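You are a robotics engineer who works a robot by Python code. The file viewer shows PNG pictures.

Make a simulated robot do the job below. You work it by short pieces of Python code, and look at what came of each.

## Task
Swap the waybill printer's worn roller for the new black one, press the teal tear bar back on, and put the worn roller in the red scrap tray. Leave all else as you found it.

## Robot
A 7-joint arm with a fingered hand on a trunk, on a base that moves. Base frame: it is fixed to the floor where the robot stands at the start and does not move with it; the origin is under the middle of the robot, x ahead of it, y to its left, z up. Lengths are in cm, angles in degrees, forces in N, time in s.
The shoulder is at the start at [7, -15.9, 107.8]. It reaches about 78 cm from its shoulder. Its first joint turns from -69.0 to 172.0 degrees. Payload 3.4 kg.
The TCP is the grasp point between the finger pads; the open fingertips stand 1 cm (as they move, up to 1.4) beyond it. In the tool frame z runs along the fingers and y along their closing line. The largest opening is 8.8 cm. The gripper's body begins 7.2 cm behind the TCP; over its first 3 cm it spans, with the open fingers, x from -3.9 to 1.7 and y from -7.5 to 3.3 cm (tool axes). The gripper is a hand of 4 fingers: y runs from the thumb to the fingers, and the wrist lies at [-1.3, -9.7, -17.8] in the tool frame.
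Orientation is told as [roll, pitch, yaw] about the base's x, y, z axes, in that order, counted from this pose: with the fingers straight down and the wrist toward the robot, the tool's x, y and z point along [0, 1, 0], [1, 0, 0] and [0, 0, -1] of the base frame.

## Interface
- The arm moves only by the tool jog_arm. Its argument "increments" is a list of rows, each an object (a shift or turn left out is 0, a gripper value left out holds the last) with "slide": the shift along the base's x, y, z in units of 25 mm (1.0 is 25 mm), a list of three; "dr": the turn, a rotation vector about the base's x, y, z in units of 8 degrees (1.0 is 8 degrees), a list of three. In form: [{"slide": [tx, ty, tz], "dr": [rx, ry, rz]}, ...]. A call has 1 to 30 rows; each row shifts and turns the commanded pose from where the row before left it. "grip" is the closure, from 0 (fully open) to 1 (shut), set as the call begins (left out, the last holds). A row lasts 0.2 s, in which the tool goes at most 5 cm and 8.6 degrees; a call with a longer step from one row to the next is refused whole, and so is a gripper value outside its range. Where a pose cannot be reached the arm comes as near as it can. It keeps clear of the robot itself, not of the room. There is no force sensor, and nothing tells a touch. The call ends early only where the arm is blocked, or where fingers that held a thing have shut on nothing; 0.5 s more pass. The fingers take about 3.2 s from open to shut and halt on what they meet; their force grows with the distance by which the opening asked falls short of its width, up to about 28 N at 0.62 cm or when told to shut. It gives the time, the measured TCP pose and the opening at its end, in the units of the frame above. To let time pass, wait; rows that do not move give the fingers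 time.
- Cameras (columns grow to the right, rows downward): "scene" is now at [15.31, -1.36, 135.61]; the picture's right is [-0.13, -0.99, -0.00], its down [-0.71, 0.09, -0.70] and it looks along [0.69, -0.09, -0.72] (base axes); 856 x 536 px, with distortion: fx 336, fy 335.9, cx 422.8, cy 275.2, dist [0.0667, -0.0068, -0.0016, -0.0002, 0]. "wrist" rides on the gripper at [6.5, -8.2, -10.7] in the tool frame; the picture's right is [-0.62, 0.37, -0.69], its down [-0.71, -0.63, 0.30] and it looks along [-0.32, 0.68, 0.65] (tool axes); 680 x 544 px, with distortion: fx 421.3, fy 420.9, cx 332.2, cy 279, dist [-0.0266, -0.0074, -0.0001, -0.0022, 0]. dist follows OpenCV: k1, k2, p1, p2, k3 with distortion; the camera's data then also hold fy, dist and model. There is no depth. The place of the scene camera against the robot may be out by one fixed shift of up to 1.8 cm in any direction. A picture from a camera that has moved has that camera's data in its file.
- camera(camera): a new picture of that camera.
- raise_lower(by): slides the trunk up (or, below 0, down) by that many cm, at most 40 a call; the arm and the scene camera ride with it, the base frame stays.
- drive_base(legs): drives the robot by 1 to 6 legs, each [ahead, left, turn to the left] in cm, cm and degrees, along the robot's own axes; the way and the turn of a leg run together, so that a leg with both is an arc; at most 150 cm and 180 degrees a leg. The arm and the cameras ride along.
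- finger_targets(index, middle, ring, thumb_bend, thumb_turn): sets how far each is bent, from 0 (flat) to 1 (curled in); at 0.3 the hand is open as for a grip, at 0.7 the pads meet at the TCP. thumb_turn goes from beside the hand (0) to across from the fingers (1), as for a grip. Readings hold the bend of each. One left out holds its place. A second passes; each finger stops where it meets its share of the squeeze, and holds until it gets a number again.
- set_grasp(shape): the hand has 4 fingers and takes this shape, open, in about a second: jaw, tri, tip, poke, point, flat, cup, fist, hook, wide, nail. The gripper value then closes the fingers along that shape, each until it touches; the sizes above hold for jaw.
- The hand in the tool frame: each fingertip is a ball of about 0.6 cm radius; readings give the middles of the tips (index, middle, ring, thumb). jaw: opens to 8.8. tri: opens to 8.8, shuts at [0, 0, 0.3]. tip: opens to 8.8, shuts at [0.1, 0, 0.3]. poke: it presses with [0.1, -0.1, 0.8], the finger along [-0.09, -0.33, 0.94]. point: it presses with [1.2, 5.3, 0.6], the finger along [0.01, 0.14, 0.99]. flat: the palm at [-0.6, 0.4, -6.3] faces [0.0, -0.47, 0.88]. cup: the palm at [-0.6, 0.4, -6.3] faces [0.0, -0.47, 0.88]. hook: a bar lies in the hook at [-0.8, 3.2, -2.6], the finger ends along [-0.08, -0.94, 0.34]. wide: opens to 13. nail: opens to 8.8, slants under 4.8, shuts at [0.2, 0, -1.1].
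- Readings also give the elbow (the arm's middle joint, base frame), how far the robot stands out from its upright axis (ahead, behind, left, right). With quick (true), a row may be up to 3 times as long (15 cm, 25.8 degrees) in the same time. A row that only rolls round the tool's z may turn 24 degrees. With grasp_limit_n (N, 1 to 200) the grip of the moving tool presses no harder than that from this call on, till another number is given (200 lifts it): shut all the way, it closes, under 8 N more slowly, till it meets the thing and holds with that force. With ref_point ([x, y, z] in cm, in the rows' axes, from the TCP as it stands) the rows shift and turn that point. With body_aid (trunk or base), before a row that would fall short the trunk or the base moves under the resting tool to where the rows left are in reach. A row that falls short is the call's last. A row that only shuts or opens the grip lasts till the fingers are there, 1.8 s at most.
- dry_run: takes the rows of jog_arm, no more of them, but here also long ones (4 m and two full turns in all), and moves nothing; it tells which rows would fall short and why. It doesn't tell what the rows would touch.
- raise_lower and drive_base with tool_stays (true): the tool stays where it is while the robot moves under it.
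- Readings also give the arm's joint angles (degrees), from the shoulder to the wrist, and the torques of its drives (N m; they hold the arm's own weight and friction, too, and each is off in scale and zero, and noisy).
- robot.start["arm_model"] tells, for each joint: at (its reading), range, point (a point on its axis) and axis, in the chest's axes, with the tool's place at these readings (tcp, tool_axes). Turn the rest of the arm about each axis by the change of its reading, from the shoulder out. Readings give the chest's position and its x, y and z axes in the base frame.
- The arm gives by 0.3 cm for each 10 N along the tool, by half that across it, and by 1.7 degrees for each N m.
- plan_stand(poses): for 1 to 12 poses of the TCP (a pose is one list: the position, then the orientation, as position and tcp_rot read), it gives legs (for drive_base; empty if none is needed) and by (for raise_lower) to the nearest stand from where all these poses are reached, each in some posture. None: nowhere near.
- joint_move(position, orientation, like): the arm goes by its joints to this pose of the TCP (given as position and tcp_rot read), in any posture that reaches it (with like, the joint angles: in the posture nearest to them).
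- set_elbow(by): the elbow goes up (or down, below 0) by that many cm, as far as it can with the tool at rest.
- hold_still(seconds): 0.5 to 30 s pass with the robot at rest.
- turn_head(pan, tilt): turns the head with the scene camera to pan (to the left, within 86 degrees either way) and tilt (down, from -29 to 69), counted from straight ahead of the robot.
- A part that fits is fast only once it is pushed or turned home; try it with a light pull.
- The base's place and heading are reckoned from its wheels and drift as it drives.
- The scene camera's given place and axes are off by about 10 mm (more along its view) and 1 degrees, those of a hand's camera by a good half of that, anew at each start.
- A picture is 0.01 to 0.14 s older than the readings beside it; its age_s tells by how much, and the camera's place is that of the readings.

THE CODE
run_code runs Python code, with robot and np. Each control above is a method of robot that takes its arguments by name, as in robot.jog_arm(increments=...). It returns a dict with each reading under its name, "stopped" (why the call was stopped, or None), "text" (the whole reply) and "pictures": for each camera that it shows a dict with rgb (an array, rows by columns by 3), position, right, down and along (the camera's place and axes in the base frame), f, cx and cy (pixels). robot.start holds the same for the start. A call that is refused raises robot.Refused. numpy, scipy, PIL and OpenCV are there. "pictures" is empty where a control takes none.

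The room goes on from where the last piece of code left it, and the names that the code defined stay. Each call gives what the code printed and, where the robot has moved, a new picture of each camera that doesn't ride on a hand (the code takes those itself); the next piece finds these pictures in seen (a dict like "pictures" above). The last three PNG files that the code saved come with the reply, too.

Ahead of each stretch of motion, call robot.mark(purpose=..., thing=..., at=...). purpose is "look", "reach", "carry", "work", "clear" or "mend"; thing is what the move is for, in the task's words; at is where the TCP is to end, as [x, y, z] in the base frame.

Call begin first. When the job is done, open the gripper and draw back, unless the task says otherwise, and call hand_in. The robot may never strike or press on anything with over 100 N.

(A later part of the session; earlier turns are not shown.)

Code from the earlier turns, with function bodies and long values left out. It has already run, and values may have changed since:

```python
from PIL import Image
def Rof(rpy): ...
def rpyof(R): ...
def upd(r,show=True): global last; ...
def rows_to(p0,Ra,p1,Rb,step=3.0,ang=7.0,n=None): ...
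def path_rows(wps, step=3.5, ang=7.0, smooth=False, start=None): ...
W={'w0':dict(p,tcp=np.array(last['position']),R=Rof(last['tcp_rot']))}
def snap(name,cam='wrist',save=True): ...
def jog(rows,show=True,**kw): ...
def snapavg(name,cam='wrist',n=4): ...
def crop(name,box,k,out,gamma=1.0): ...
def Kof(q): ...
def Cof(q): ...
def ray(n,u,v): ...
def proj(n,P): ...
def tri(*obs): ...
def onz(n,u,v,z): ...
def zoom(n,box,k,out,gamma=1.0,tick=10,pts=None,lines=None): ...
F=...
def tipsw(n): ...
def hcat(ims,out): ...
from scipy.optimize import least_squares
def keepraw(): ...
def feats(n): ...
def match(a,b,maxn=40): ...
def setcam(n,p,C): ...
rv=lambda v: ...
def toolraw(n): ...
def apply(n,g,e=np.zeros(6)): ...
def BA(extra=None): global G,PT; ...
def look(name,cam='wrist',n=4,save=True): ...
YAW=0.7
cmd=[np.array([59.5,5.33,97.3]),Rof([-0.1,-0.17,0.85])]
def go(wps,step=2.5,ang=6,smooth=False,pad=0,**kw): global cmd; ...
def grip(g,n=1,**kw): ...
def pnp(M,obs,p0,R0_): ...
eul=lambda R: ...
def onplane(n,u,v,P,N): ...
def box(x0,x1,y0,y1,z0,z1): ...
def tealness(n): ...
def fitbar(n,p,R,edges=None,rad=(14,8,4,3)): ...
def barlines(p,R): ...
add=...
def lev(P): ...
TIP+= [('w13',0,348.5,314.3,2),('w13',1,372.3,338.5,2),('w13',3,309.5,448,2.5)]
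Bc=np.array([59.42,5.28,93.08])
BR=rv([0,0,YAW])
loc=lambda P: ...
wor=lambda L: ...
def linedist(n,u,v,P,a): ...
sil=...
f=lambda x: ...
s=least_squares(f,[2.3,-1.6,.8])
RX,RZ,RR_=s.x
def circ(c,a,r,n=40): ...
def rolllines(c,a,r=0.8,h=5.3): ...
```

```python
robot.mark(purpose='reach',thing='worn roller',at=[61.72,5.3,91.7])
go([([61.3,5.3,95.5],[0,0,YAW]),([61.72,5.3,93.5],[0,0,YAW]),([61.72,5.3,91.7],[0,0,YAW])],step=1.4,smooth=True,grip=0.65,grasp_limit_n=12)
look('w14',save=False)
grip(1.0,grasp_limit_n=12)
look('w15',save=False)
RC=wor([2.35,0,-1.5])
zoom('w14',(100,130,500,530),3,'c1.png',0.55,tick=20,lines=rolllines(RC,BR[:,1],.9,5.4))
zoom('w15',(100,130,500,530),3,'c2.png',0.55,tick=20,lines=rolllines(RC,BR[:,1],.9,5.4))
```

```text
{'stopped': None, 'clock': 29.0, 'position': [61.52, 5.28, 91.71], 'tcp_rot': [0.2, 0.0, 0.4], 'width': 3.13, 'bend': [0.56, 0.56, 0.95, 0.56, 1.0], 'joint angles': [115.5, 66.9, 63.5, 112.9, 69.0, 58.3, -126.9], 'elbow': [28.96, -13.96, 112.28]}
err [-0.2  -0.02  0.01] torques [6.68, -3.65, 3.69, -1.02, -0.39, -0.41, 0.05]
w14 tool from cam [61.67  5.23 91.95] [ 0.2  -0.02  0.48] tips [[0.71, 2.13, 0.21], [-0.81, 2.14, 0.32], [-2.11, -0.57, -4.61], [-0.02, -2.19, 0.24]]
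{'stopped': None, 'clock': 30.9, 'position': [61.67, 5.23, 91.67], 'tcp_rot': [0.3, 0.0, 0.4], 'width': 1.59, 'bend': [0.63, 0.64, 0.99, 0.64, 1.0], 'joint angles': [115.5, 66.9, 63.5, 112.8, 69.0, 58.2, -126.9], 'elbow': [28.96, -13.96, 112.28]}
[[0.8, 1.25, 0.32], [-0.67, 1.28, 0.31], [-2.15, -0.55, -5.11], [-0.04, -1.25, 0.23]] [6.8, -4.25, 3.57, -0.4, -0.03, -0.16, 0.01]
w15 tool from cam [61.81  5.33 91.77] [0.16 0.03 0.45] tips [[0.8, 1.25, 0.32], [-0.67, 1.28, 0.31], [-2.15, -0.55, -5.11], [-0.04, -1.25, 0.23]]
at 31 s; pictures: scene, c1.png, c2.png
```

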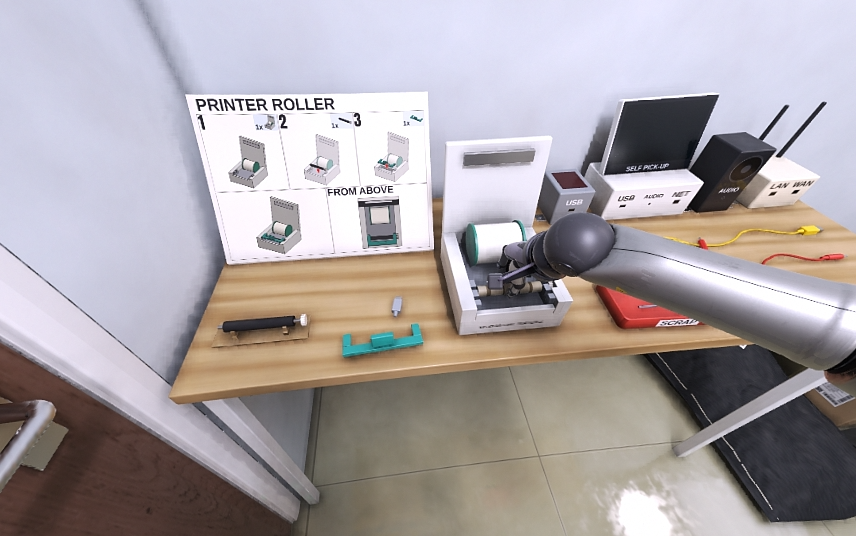

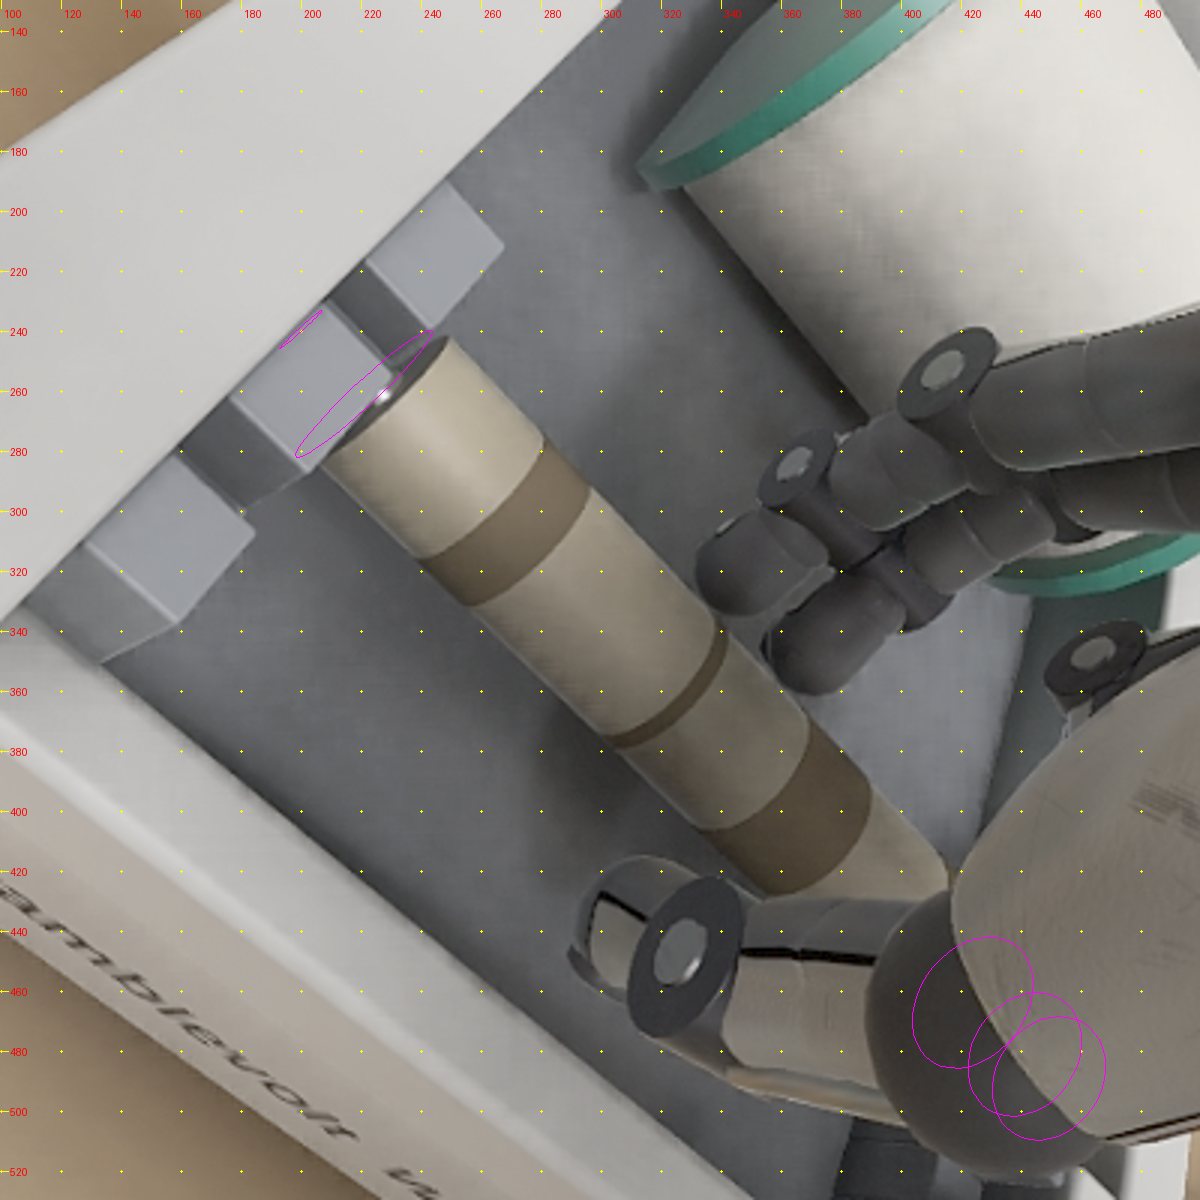

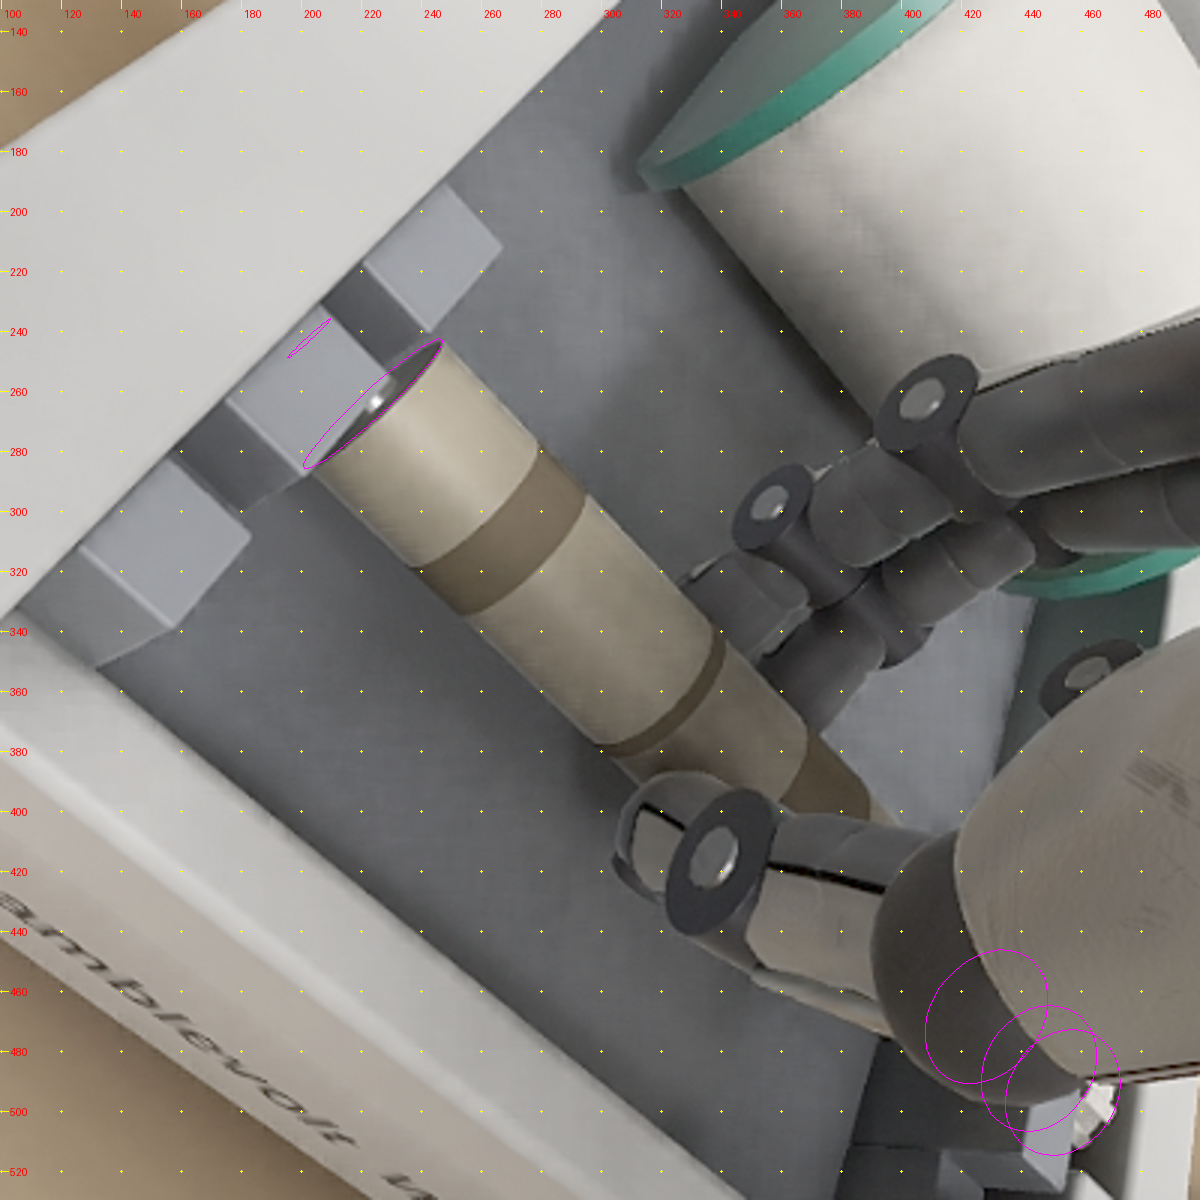

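```python
look('s7','scene',save=False)
robot.mark(purpose='work',thing='worn roller',at=[61.72,5.3,94.5])
go([([61.72,5.3,94.5],[0,0,YAW])],step=0.4)
look('w16',save=False); look('s8','scene',save=False)
zoom('w16',(80,130,500,544),3,'c1.png',0.55,tick=20,lines=rolllines(RC+[0,0,2.8],BR[:,1],.9,5.4))
zoom('s8',(460,250,580,320),11,'c2.png',1.0,lines=rolllines(RC+[0,0,2.8],BR[:,1],.9,5.4))
```

```text
{'stopped': None, 'clock': 32.8, 'position': [61.59, 5.14, 94.51], 'tcp_rot': [0.3, 0.0, 0.4], 'width': 1.47, 'bend': [0.64, 0.63, 1.0, 0.64, 1.0], 'joint angles': [118.6, 66.7, 64.9, 112.2, 73.0, 61.1, -129.3], 'elbow': [28.82, -14.15, 112.94]}
err [-0.13 -0.16  0.01] torques [7.67, -5.05, 4.23, -1.77, -0.28, -0.27, 0.02]
w16 tool from cam [61.66  5.23 94.61] [0.24 0.01 0.48] tips [[0.8, 1.25, 0.32], [-0.67, 1.28, 0.31], [-2.1, -0.39, -5.46], [-0.04, -1.25, 0.23]]
at 33 s; pictures: scene, c1.png, c2.png
```

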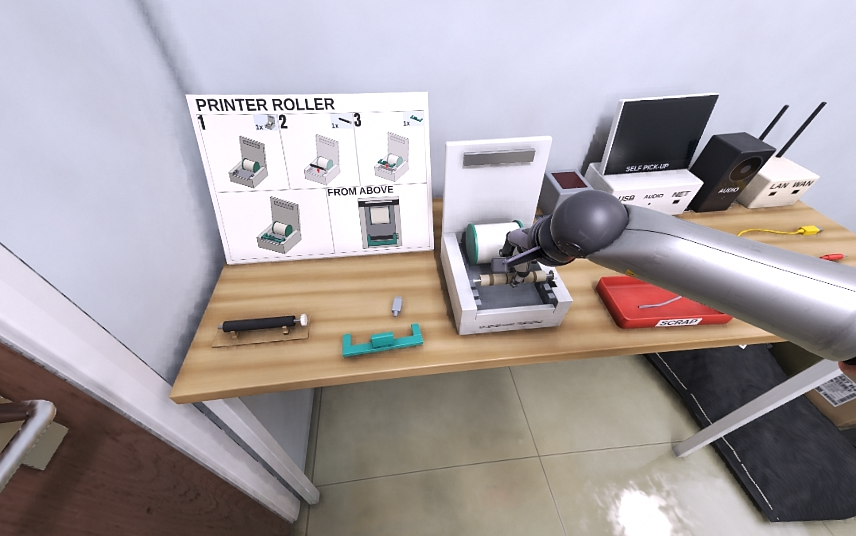

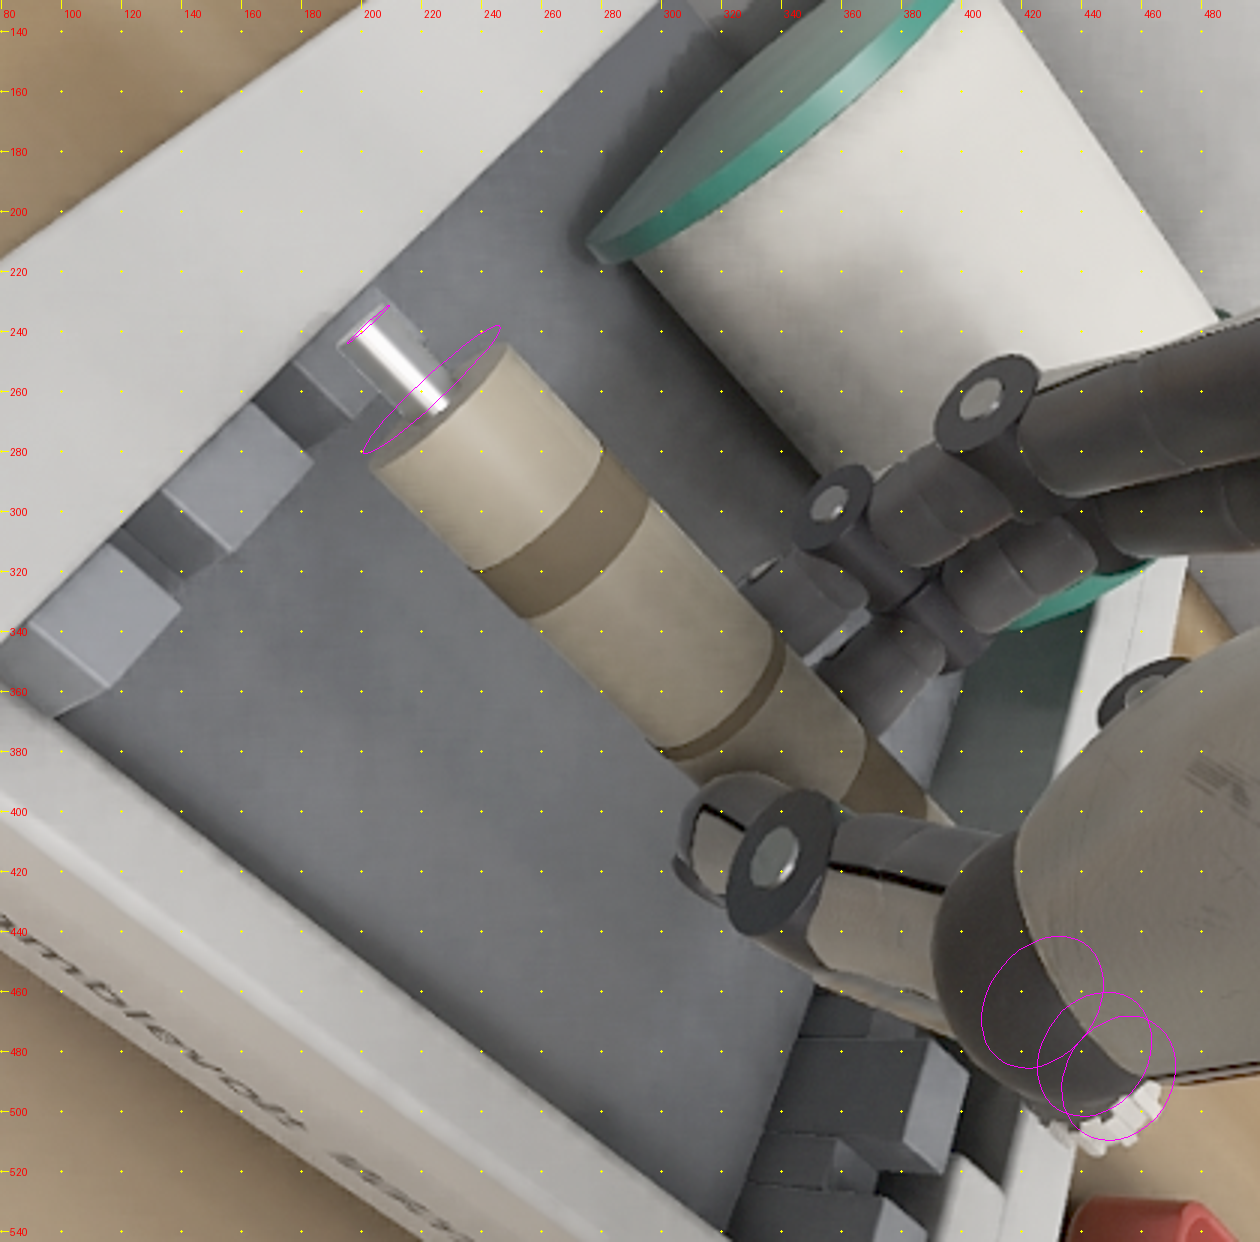

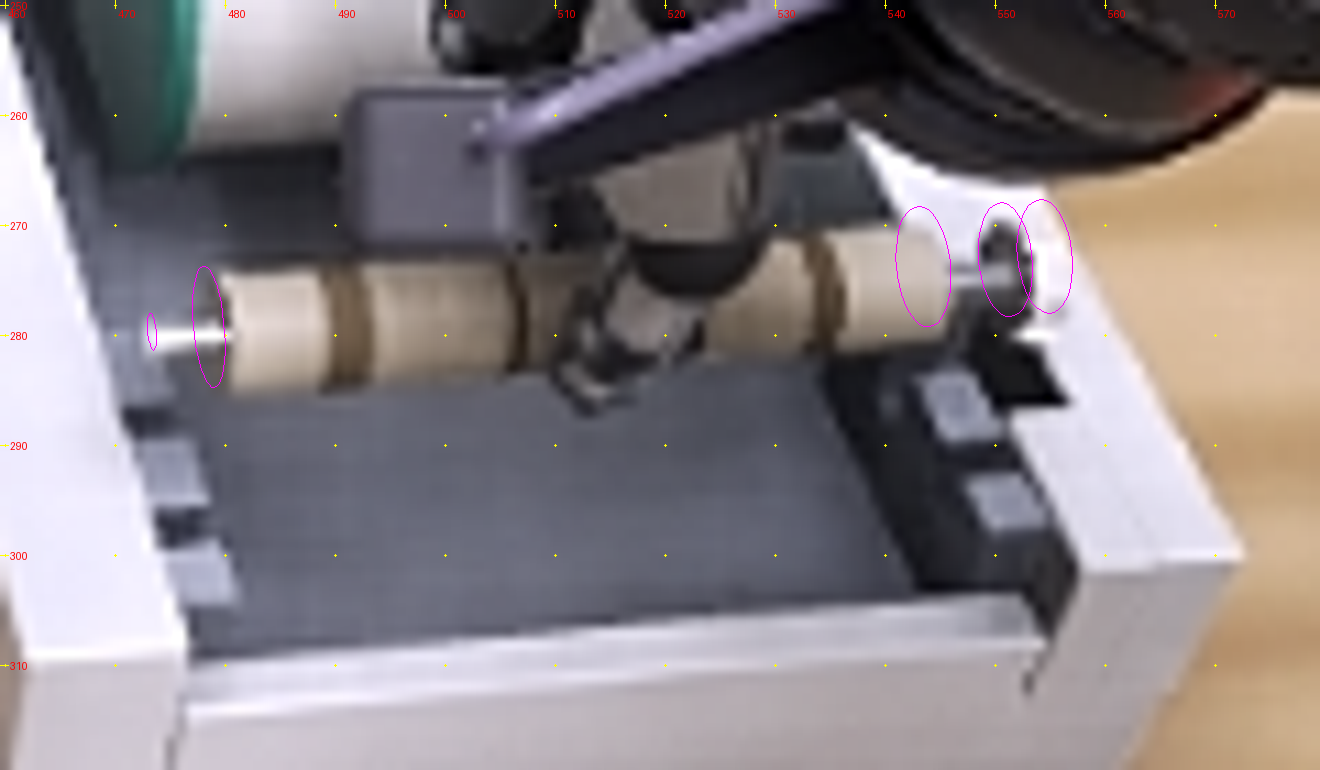

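```python
zoom('s2',(590,262,750,335),9,'c1.png',0.8)
zoom('s3',(590,262,750,335),9,'c1.png',0.8)
zoom('w2',(100,35,340,275),5,'c2.png',0.6)
```

```text
at 33 s; pictures: c1.png, c2.png
```

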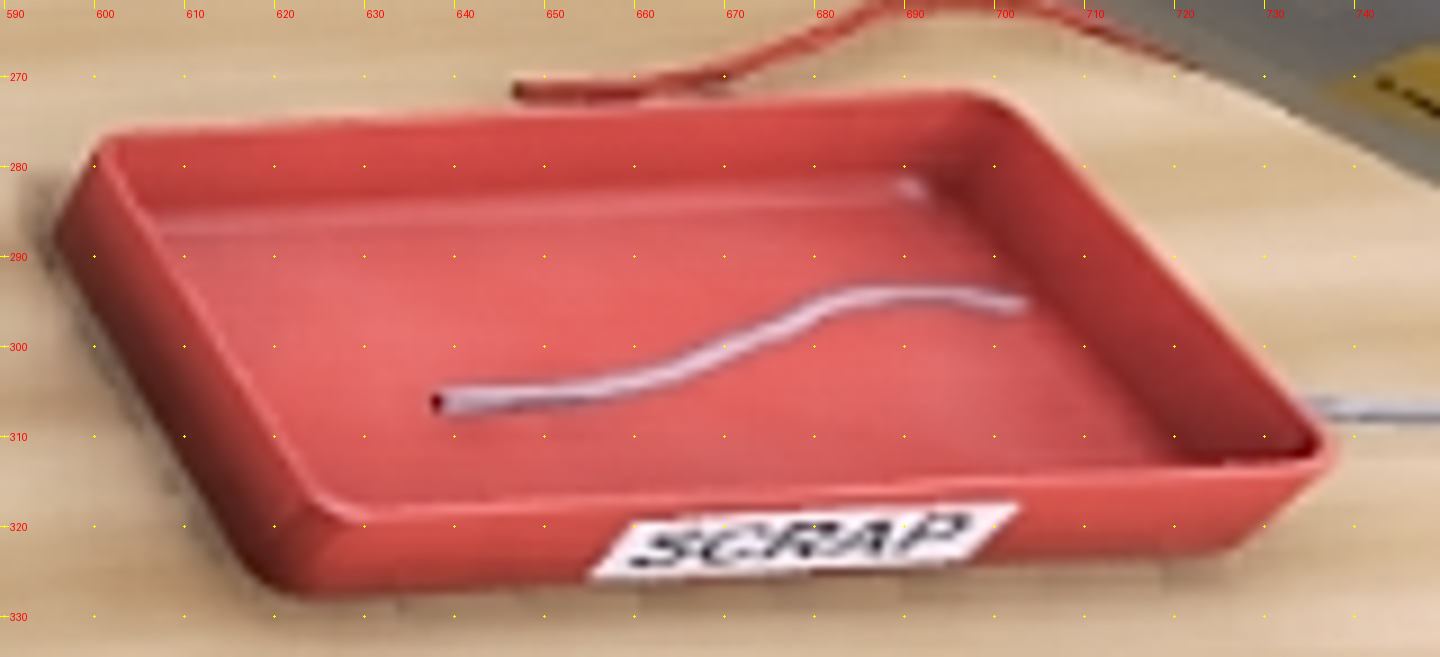

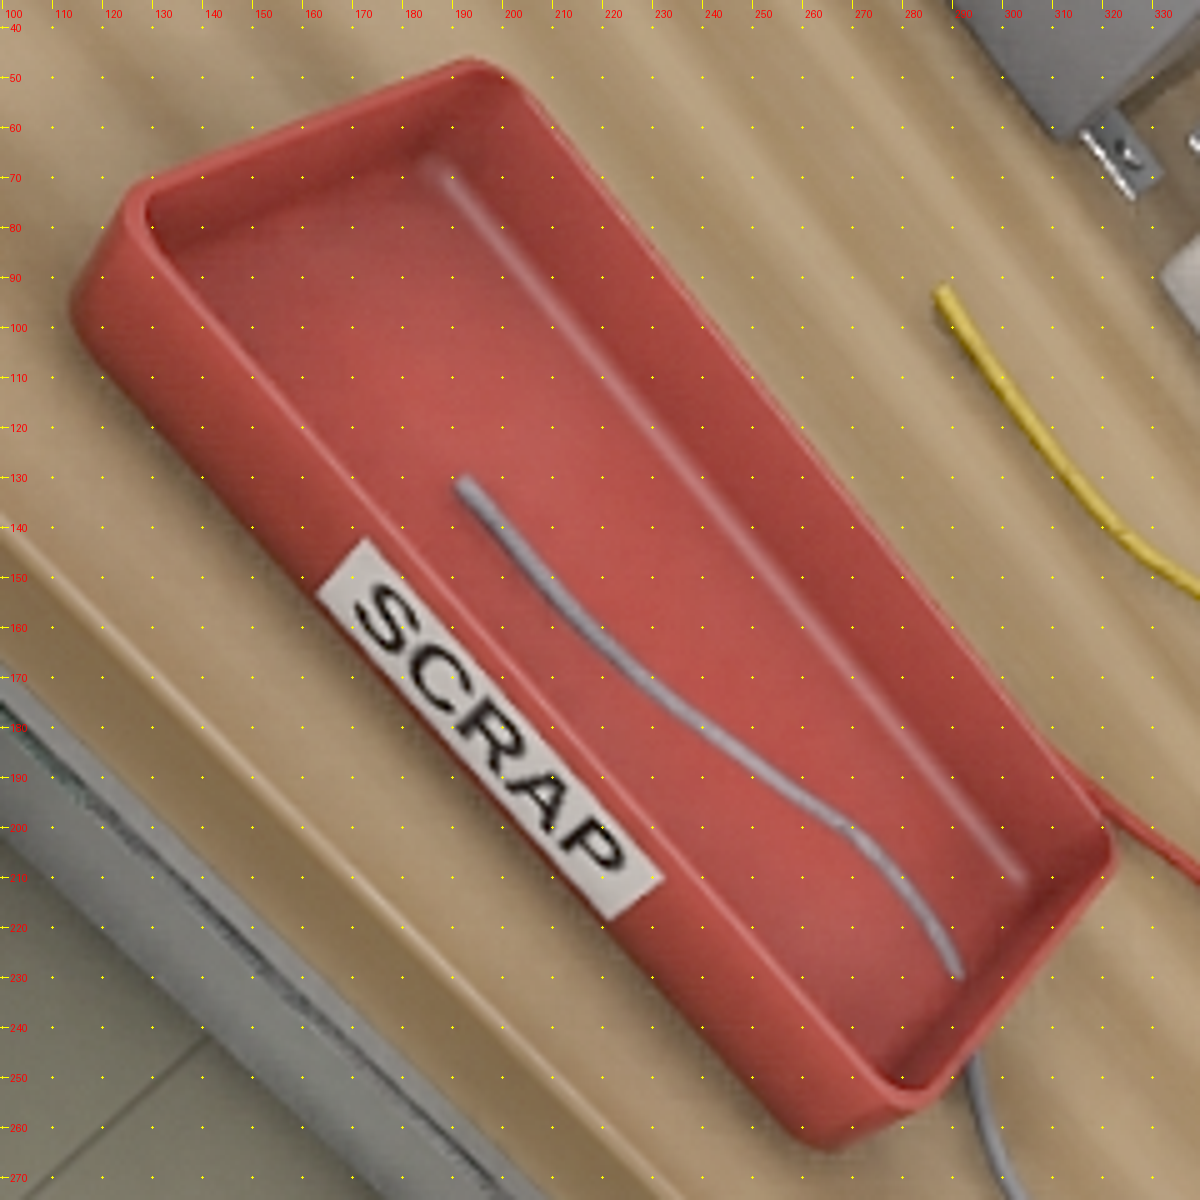

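```python
for a,b in [((127,75),(627,318)),((197,48),(602,277)),((322,204),(700,272)),((281,255),(736,312)),((192,131),(638,306))]: print(tri(('w2',*a),('s3',*b)))
print([onz('s3',*uv,86.1) for uv in [(638,306),(660,304),(685,294),(703,295)]])
for yw in (0,-6,-12):
    wps=[([61.5,3.5,96.3],Rof([0,0,0])),([61,-8,96],Rof([0,0,yw*.6])),([61,-20,92.5],Rof([0,0,yw])),([61,-21.5,89.8],Rof([0,0,yw])),([61,-21.5,87.4],Rof([0,0,yw]))]
    print(yw,robot.dry_run(increments=path_rows(wps,2.5,6,True,start=cmd))['text'])
```

```text
(array([ 56.2 , -13.76,  88.36]), [0.19, 0.19])
(array([ 65.31, -14.03,  88.3 ]), [0.04, 0.04])
(array([ 64.9 , -32.17,  88.17]), [0.0, 0.0])
(array([ 55.87, -31.95,  88.  ]), [0.08, 0.08])
(array([ 60.16, -19.13,  85.74]), [0.08, 0.08])
[array([ 59.81, -18.74,  86.1 ]), array([ 59.88, -22.76,  86.1 ]), array([ 61.67, -28.46,  86.1 ]), array([ 61.14, -31.39,  86.1 ])]
0 would fall short: row 9, 10, 11, 12 (row 9: joint 7 at its end (1 is at the shoulder); short by 1.0 cm and 0.0 degrees; another posture of the arm reaches the last pose; with body_aid the robot looks for a place from which the rows are in reach)
fingertips at the last pose, as now bent (base frame): [[62.2, -20.8, 87.1], [62.3, -22.3, 87.1], [60.5, -23.7, 92.9], [59.7, -21.6, 87.2]]
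-6 would fall short: row 11, 12 (row 11: joint 7 at its end (1 is at the shoulder); short by 0.8 cm and 0.0 degrees; another posture of the arm reaches the last pose; with body_aid the robot looks for a place from which the rows are in reach)
fingertips at the last pose, as now bent (base frame): [[62.3, -20.9, 87.1], [62.2, -22.4, 87.1], [60.3, -23.6, 92.9], [59.7, -21.5, 87.2]]
-12 every row is in reach
fingertips at the last pose, as now bent (base frame): [[62.3, -21.1, 87.1], [62.1, -22.6, 87.1], [60.1, -23.6, 92.9], [59.7, -21.3, 87.2]]
at 33 s; pictures: scene
```

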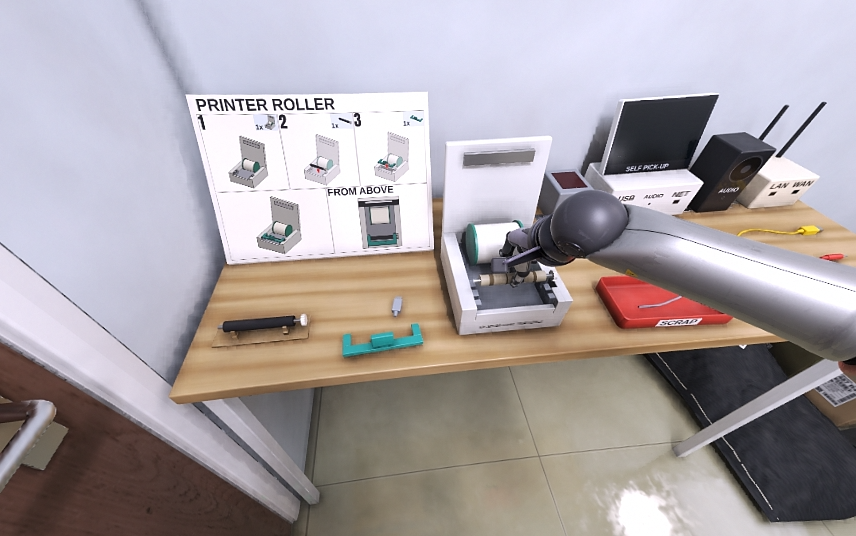

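```python
robot.mark(purpose='carry',thing='worn roller',at=[60.8,-22.2,87.3])
yw=-13
go([([61.5,3.5,96.3],[0,0,0]),([61,-8,96],[0,0,yw*.6]),([60.8,-20.7,92.5],[0,0,yw]),([60.8,-22.2,89.8],[0,0,yw])],step=2.5,smooth=True)
look('w17',save=False)
go([([60.8,-22.2,87.3],[0,0,yw])],step=0.85)
look('w18',save=False); look('s9','scene',save=False)
hcat([Image.fromarray(W[n]['rgb']) for n in ('w17','w18')],'c1.png')
zoom('s9',(590,250,750,335),8,'c2.png',0.8)
```

```text
{'stopped': None, 'clock': 36.0, 'position': [60.59, -22.33, 89.74], 'tcp_rot': [0.1, 0.0, -13.1], 'width': 1.47, 'bend': [0.64, 0.63, 1.0, 0.64, 1.0], 'joint angles': [118.4, 83.7, 58.1, 81.5, 85.4, 50.6, -166.5], 'elbow': [21.74, -16.8, 108.85]}
err [-0.21 -0.13 -0.06] torques [5.44, -8.32, 3.9, -1.02, -0.05, -0.65, 0.01]
w17 tool from cam [ 60.76 -22.37  89.9 ] [ -0.05  -0.02 -13.17] tips [[0.8, 1.25, 0.32], [-0.67, 1.28, 0.31], [-2.1, -0.39, -5.46], [-0.04, -1.25, 0.23]]
{'stopped': None, 'clock': 37.1, 'position': [60.67, -22.31, 87.28], 'tcp_rot': [0.1, -0.1, -13.1], 'width': 1.47, 'bend': [0.64, 0.63, 1.0, 0.64, 1.0], 'joint angles': [115.9, 83.2, 56.1, 81.1, 85.6, 46.2, -165.8], 'elbow': [22.46, -16.82, 108.83]}
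err [-0.13 -0.11 -0.02] torques [5.51, -7.8, 3.87, -1.37, -0.06, -0.67, 0.02]
w18 tool from cam [ 60.77 -22.13  87.37] [-1.000e-02  1.300e-01 -1.315e+01] tips [[0.8, 1.25, 0.32], [-0.67, 1.28, 0.31], [-2.1, -0.39, -5.46], [-0.04, -1.25, 0.23]]
at 37 s; pictures: scene, c1.png, c2.png
```

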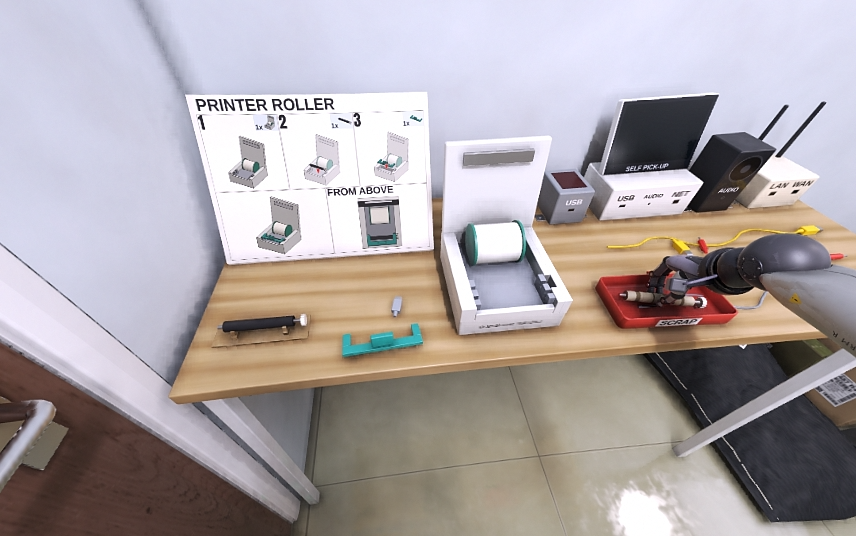

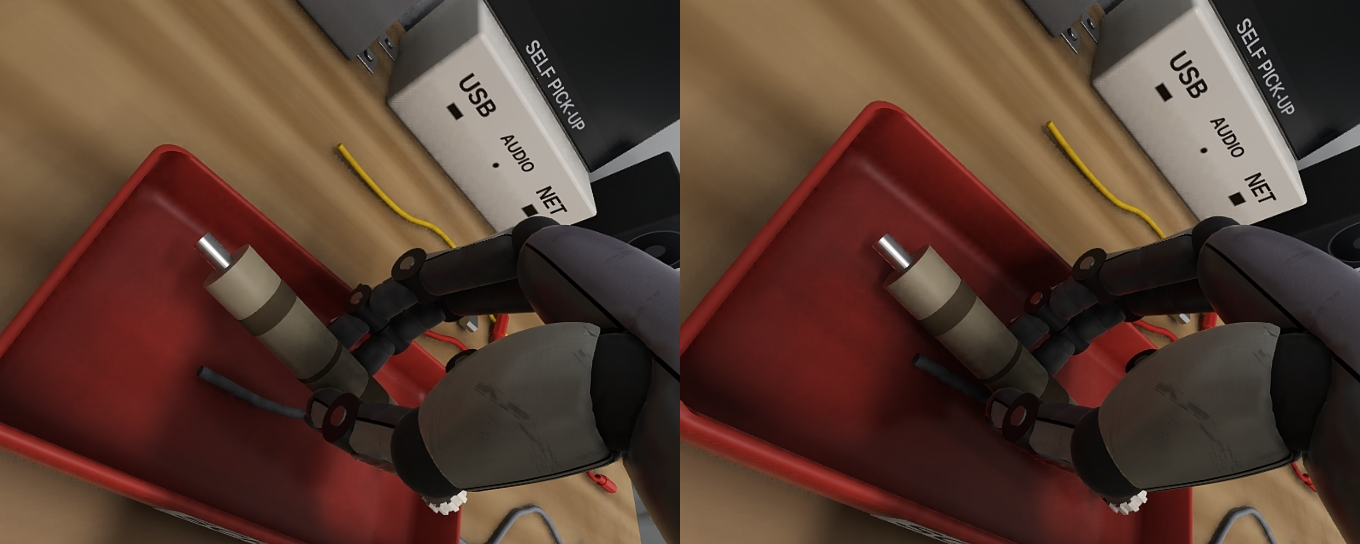

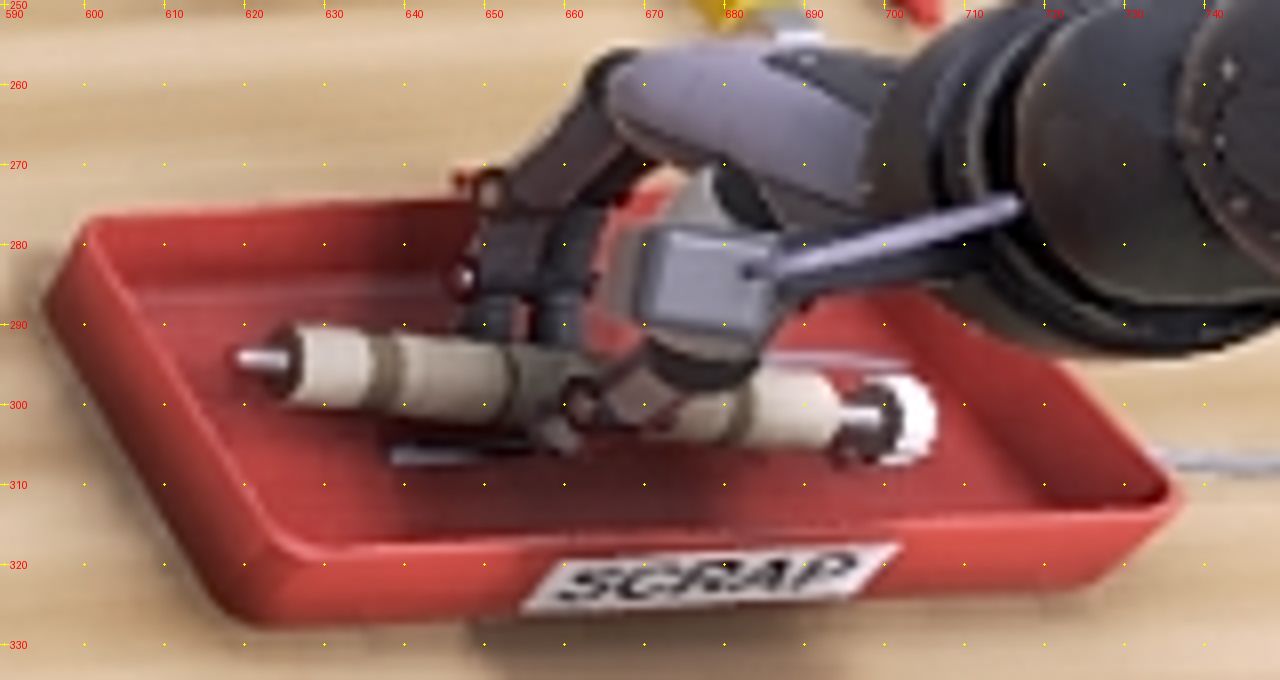

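```python
robot.mark(purpose='clear',thing='worn roller',at=[60.8,-22.2,91])
grip(0.64)
look('w19',save=False)
print(tri(('w9',187,75.5),('w10',202.5,55.5),('s1',156.5,292.3)),tri(('w9',158.5,37.5),('w10',173.5,14),('s1',144.3,293)))
zoom('s9',(200,300,325,355),11,'c2.png',0.8)
Image.fromarray(W['w19']['rgb']).save('c1.png')
```

```text
{'stopped': None, 'clock': 38.4, 'position': [60.66, -22.31, 87.29], 'tcp_rot': [0.1, -0.1, -13.1], 'width': 3.09, 'bend': [0.56, 0.56, 0.96, 0.56, 1.0], 'joint angles': [115.9, 83.2, 56.1, 81.1, 85.6, 46.2, -165.8], 'elbow': [22.46, -16.82, 108.83]}
[[0.81, 2.16, 0.29], [-0.67, 2.17, 0.36], [-2.08, -0.58, -4.68], [0.02, -2.18, 0.17]] [5.52, -6.89, 3.86, -0.73, -0.11, -0.5, 0.01]
w19 tool from cam [ 60.77 -22.12  87.39] [ -0.02   0.12 -13.14] tips [[0.81, 2.16, 0.29], [-0.67, 2.17, 0.36], [-2.08, -0.58, -4.68], [0.02, -2.18, 0.17]]
(array([61.73, 39.65, 87.49]), [0.04, 0.08, 0.04]) (array([61.87, 41.64, 87.37]), [0.04, 0.06, 0.06])
at 38 s; pictures: scene, c2.png, c1.png
```

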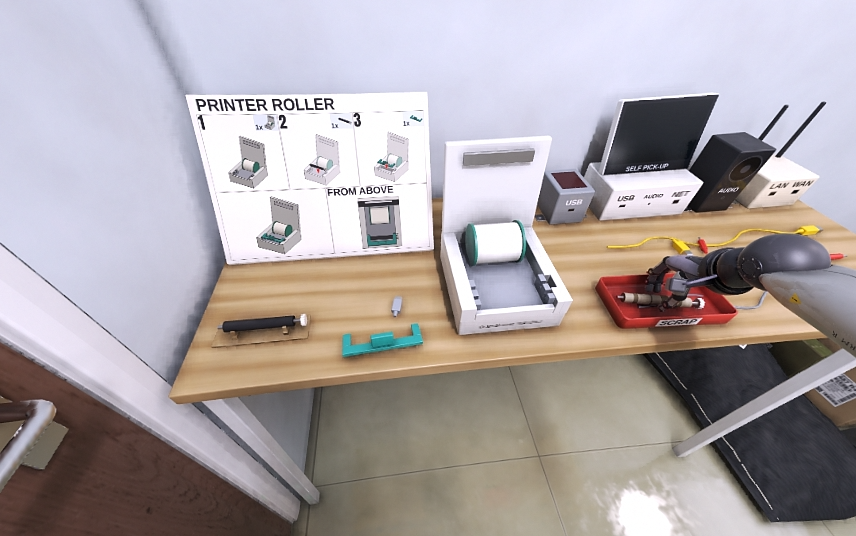

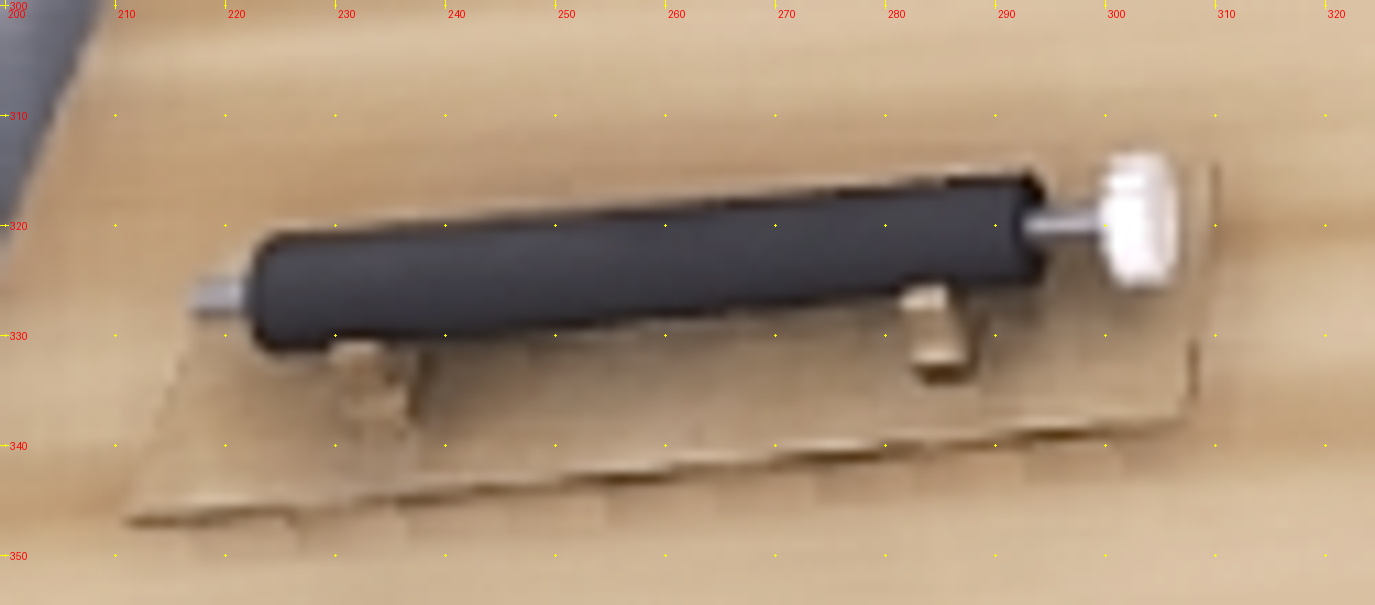

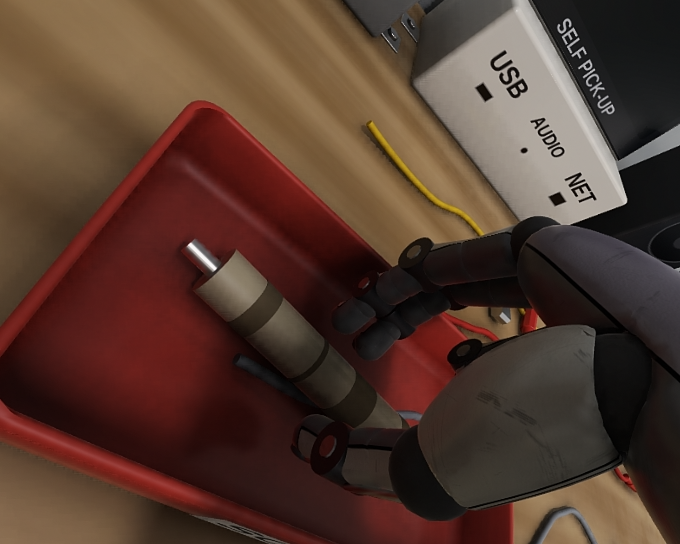

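```python
a=onz('s9',223.5,326.2,87.4); b=onz('s9',293.3,320.2,87.4); print(a,b,(a+b)/2,np.degrees(np.arctan2(b[0]-a[0],a[1]-b[1])))
wps=[([60.8,-22,91],[0,0,-13]),([60.5,-15,95.5],[0,0,-10]),([60,-3,97],[0,0,-4]),([60,17,97],[0,0,0]),([60.3,37,95],[0,0,YAW]),([60.8,46.8,92.5],[0,0,YAW])]
rows=path_rows([(w[0],Rof(w[1])) for w in wps+[([61.8,47,87.5],[0,0,YAW])]],3.6,6,True,start=cmd); print(len(rows),robot.dry_run(increments=rows)['text'])
```

```text
[61.87 52.58 87.4 ] [61.87 41.64 87.4 ] [61.87 47.11 87.4 ] 0.0
23 every row is in reach
fingertips at the last pose, as now bent (base frame): [[63.9, 47.8, 87.2], [63.9, 46.3, 87.2], [61.1, 44.8, 92.2], [59.5, 46.9, 87.3]]
at 38 s; pictures: scene
```

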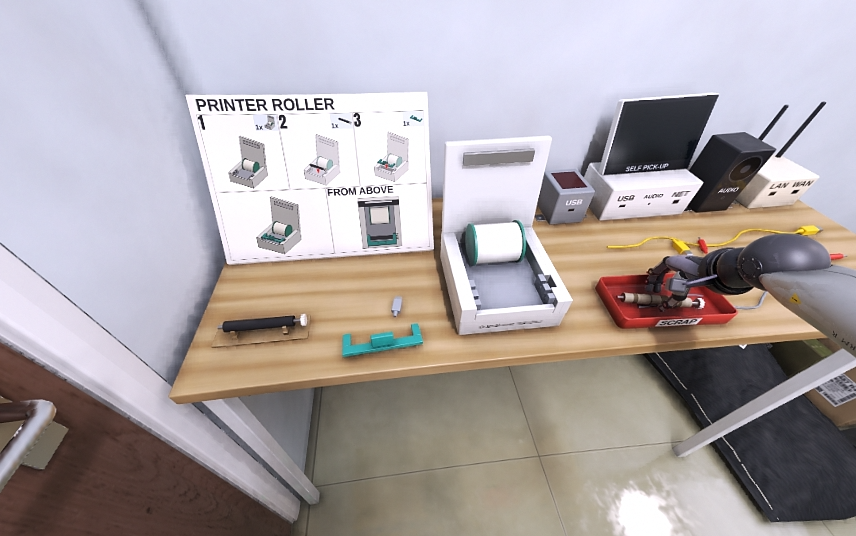

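```python
def plane(n,a,b):
    c,d1=ray(n,*a); _,d2=ray(n,*b); N=np.cross(d1,d2); return c,N/np.linalg.norm(N)
print([onz('s9',*uv,0) for uv in [(305,527),(320,390),(318,500)]],[onz('s1',*uv,0) for uv in [(205,530),(222,499),(213,504),(257,378)]])
print('handle',tri(('s9',45,408),('s2',45,408))[1], [onz('s9',45,408,z) for z in (95,100,105)])
zoom('s9',(0,230,340,536),4,'c1.png',1.0,tick=20,lines=[np.array([[x,y,z] for z in np.linspace(0,110,12)]) for x,y in [(52,62),(45,62)]])
```

```text
[array([47.73, 57.9 ,  0.  ]), array([92.18, 58.45,  0.  ]), array([54.28, 54.75,  0.  ])] [array([42.41, 62.19,  0.  ]), array([49.93, 59.67,  0.  ]), array([48.94, 62.06,  0.  ]), array([91.87, 58.74,  0.  ])]
handle [0.02, 0.02] [array([46.87, 63.32, 95.  ]), array([ 44.18,  58.29, 100.  ]), array([ 41.49,  53.25, 105.  ])]
at 38 s; pictures: c1.png
```

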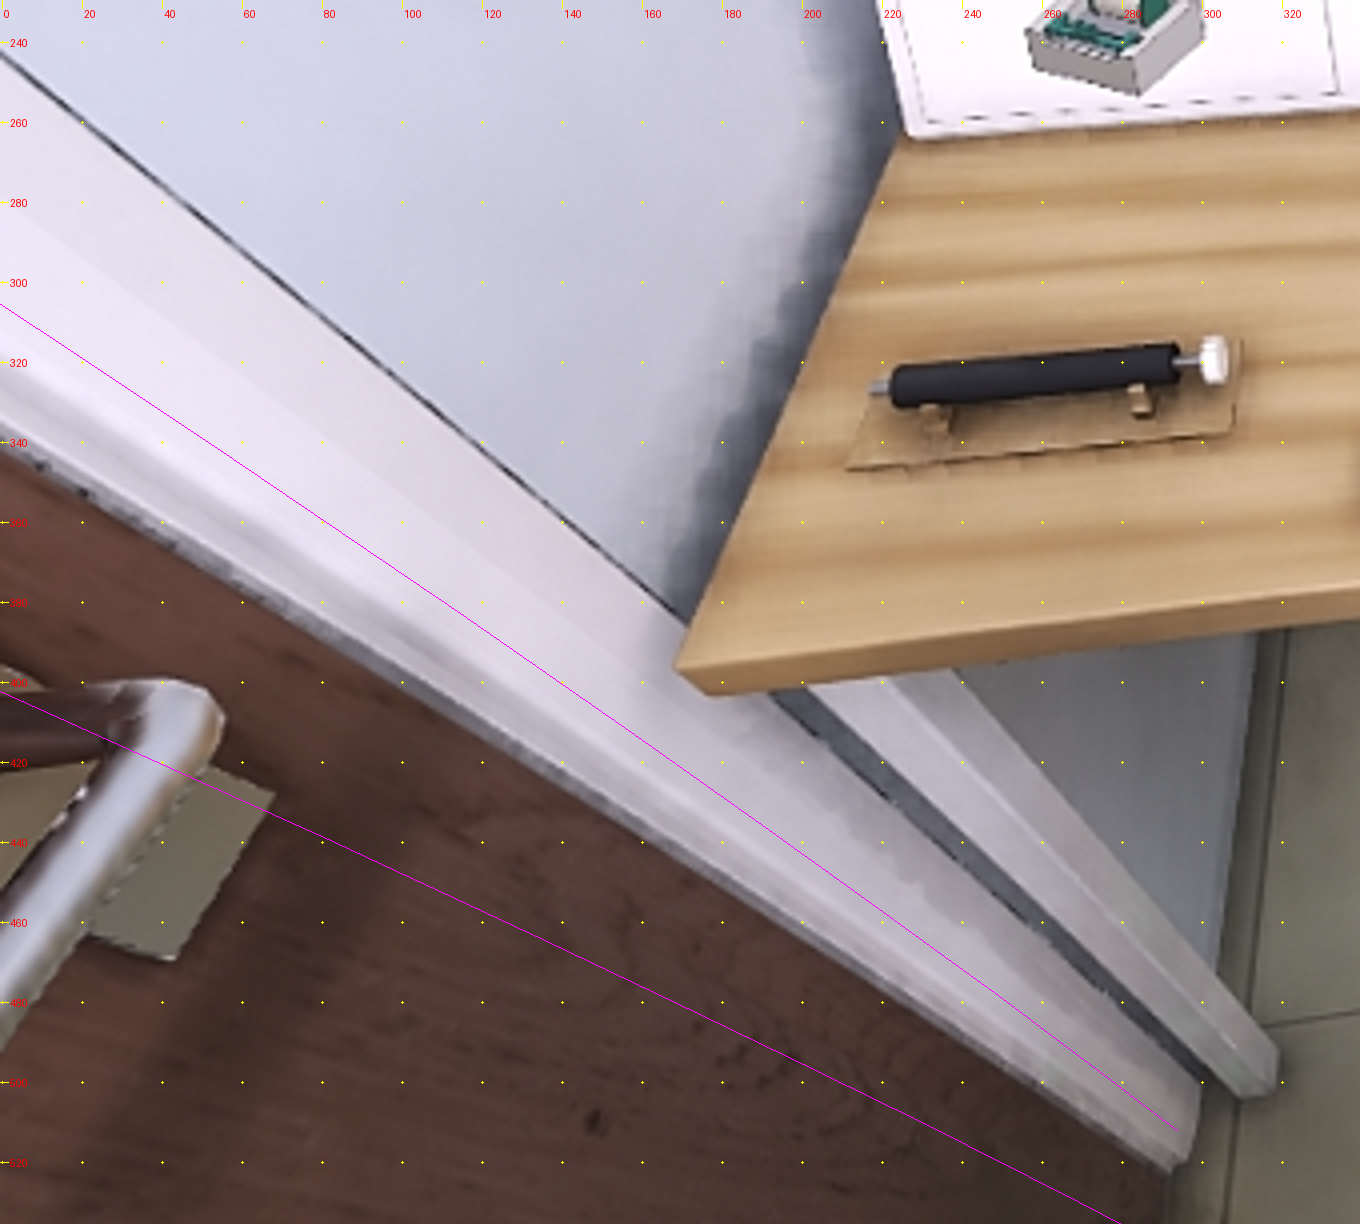

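```python
robot.mark(purpose='reach',thing='new black roller',at=[61.85,47.1,87.55])
wps=[([60.8,-22,91],[0,0,-13]),([60.5,-15,95.5],[0,0,-10]),([60,-3,97],[0,0,-4]),([60,17,97],[0,0,0]),([60.8,37,94.5],[0,0,0]),([61.5,46.7,91.5],[0,0,0.2])]
go(wps,step=3.2,smooth=True,grip=0.62)
look('w20',save=False); look('s10','scene',save=False)
NC=np.array([61.87,47.1,87.4])
zoom('w20',(80,150,480,544),3,'c1.png',0.5,tick=20,lines=rolllines(NC,np.array([0,1.,0]),.9,5.4))
```

```text
{'stopped': None, 'clock': 43.8, 'position': [61.29, 46.58, 91.52], 'tcp_rot': [0.0, -0.1, -0.1], 'width': 3.31, 'bend': [0.55, 0.55, 0.95, 0.55, 1.0], 'joint angles': [106.6, -9.4, 73.2, 71.8, 74.0, 72.0, -92.8], 'elbow': [42.34, 17.97, 114.83]}
err [-0.21 -0.12  0.02] torques [9.27, 2.41, 2.77, -2.62, -0.54, -0.14, 0.06]
w20 tool from cam [61.4  46.65 91.7 ] [-0.07 -0.02 -0.13] tips [[0.85, 2.21, 0.34], [-0.73, 2.4, 0.33], [-2.08, -0.58, -4.68], [-0.04, -2.28, 0.22]]
at 44 s; pictures: scene, c1.png
```

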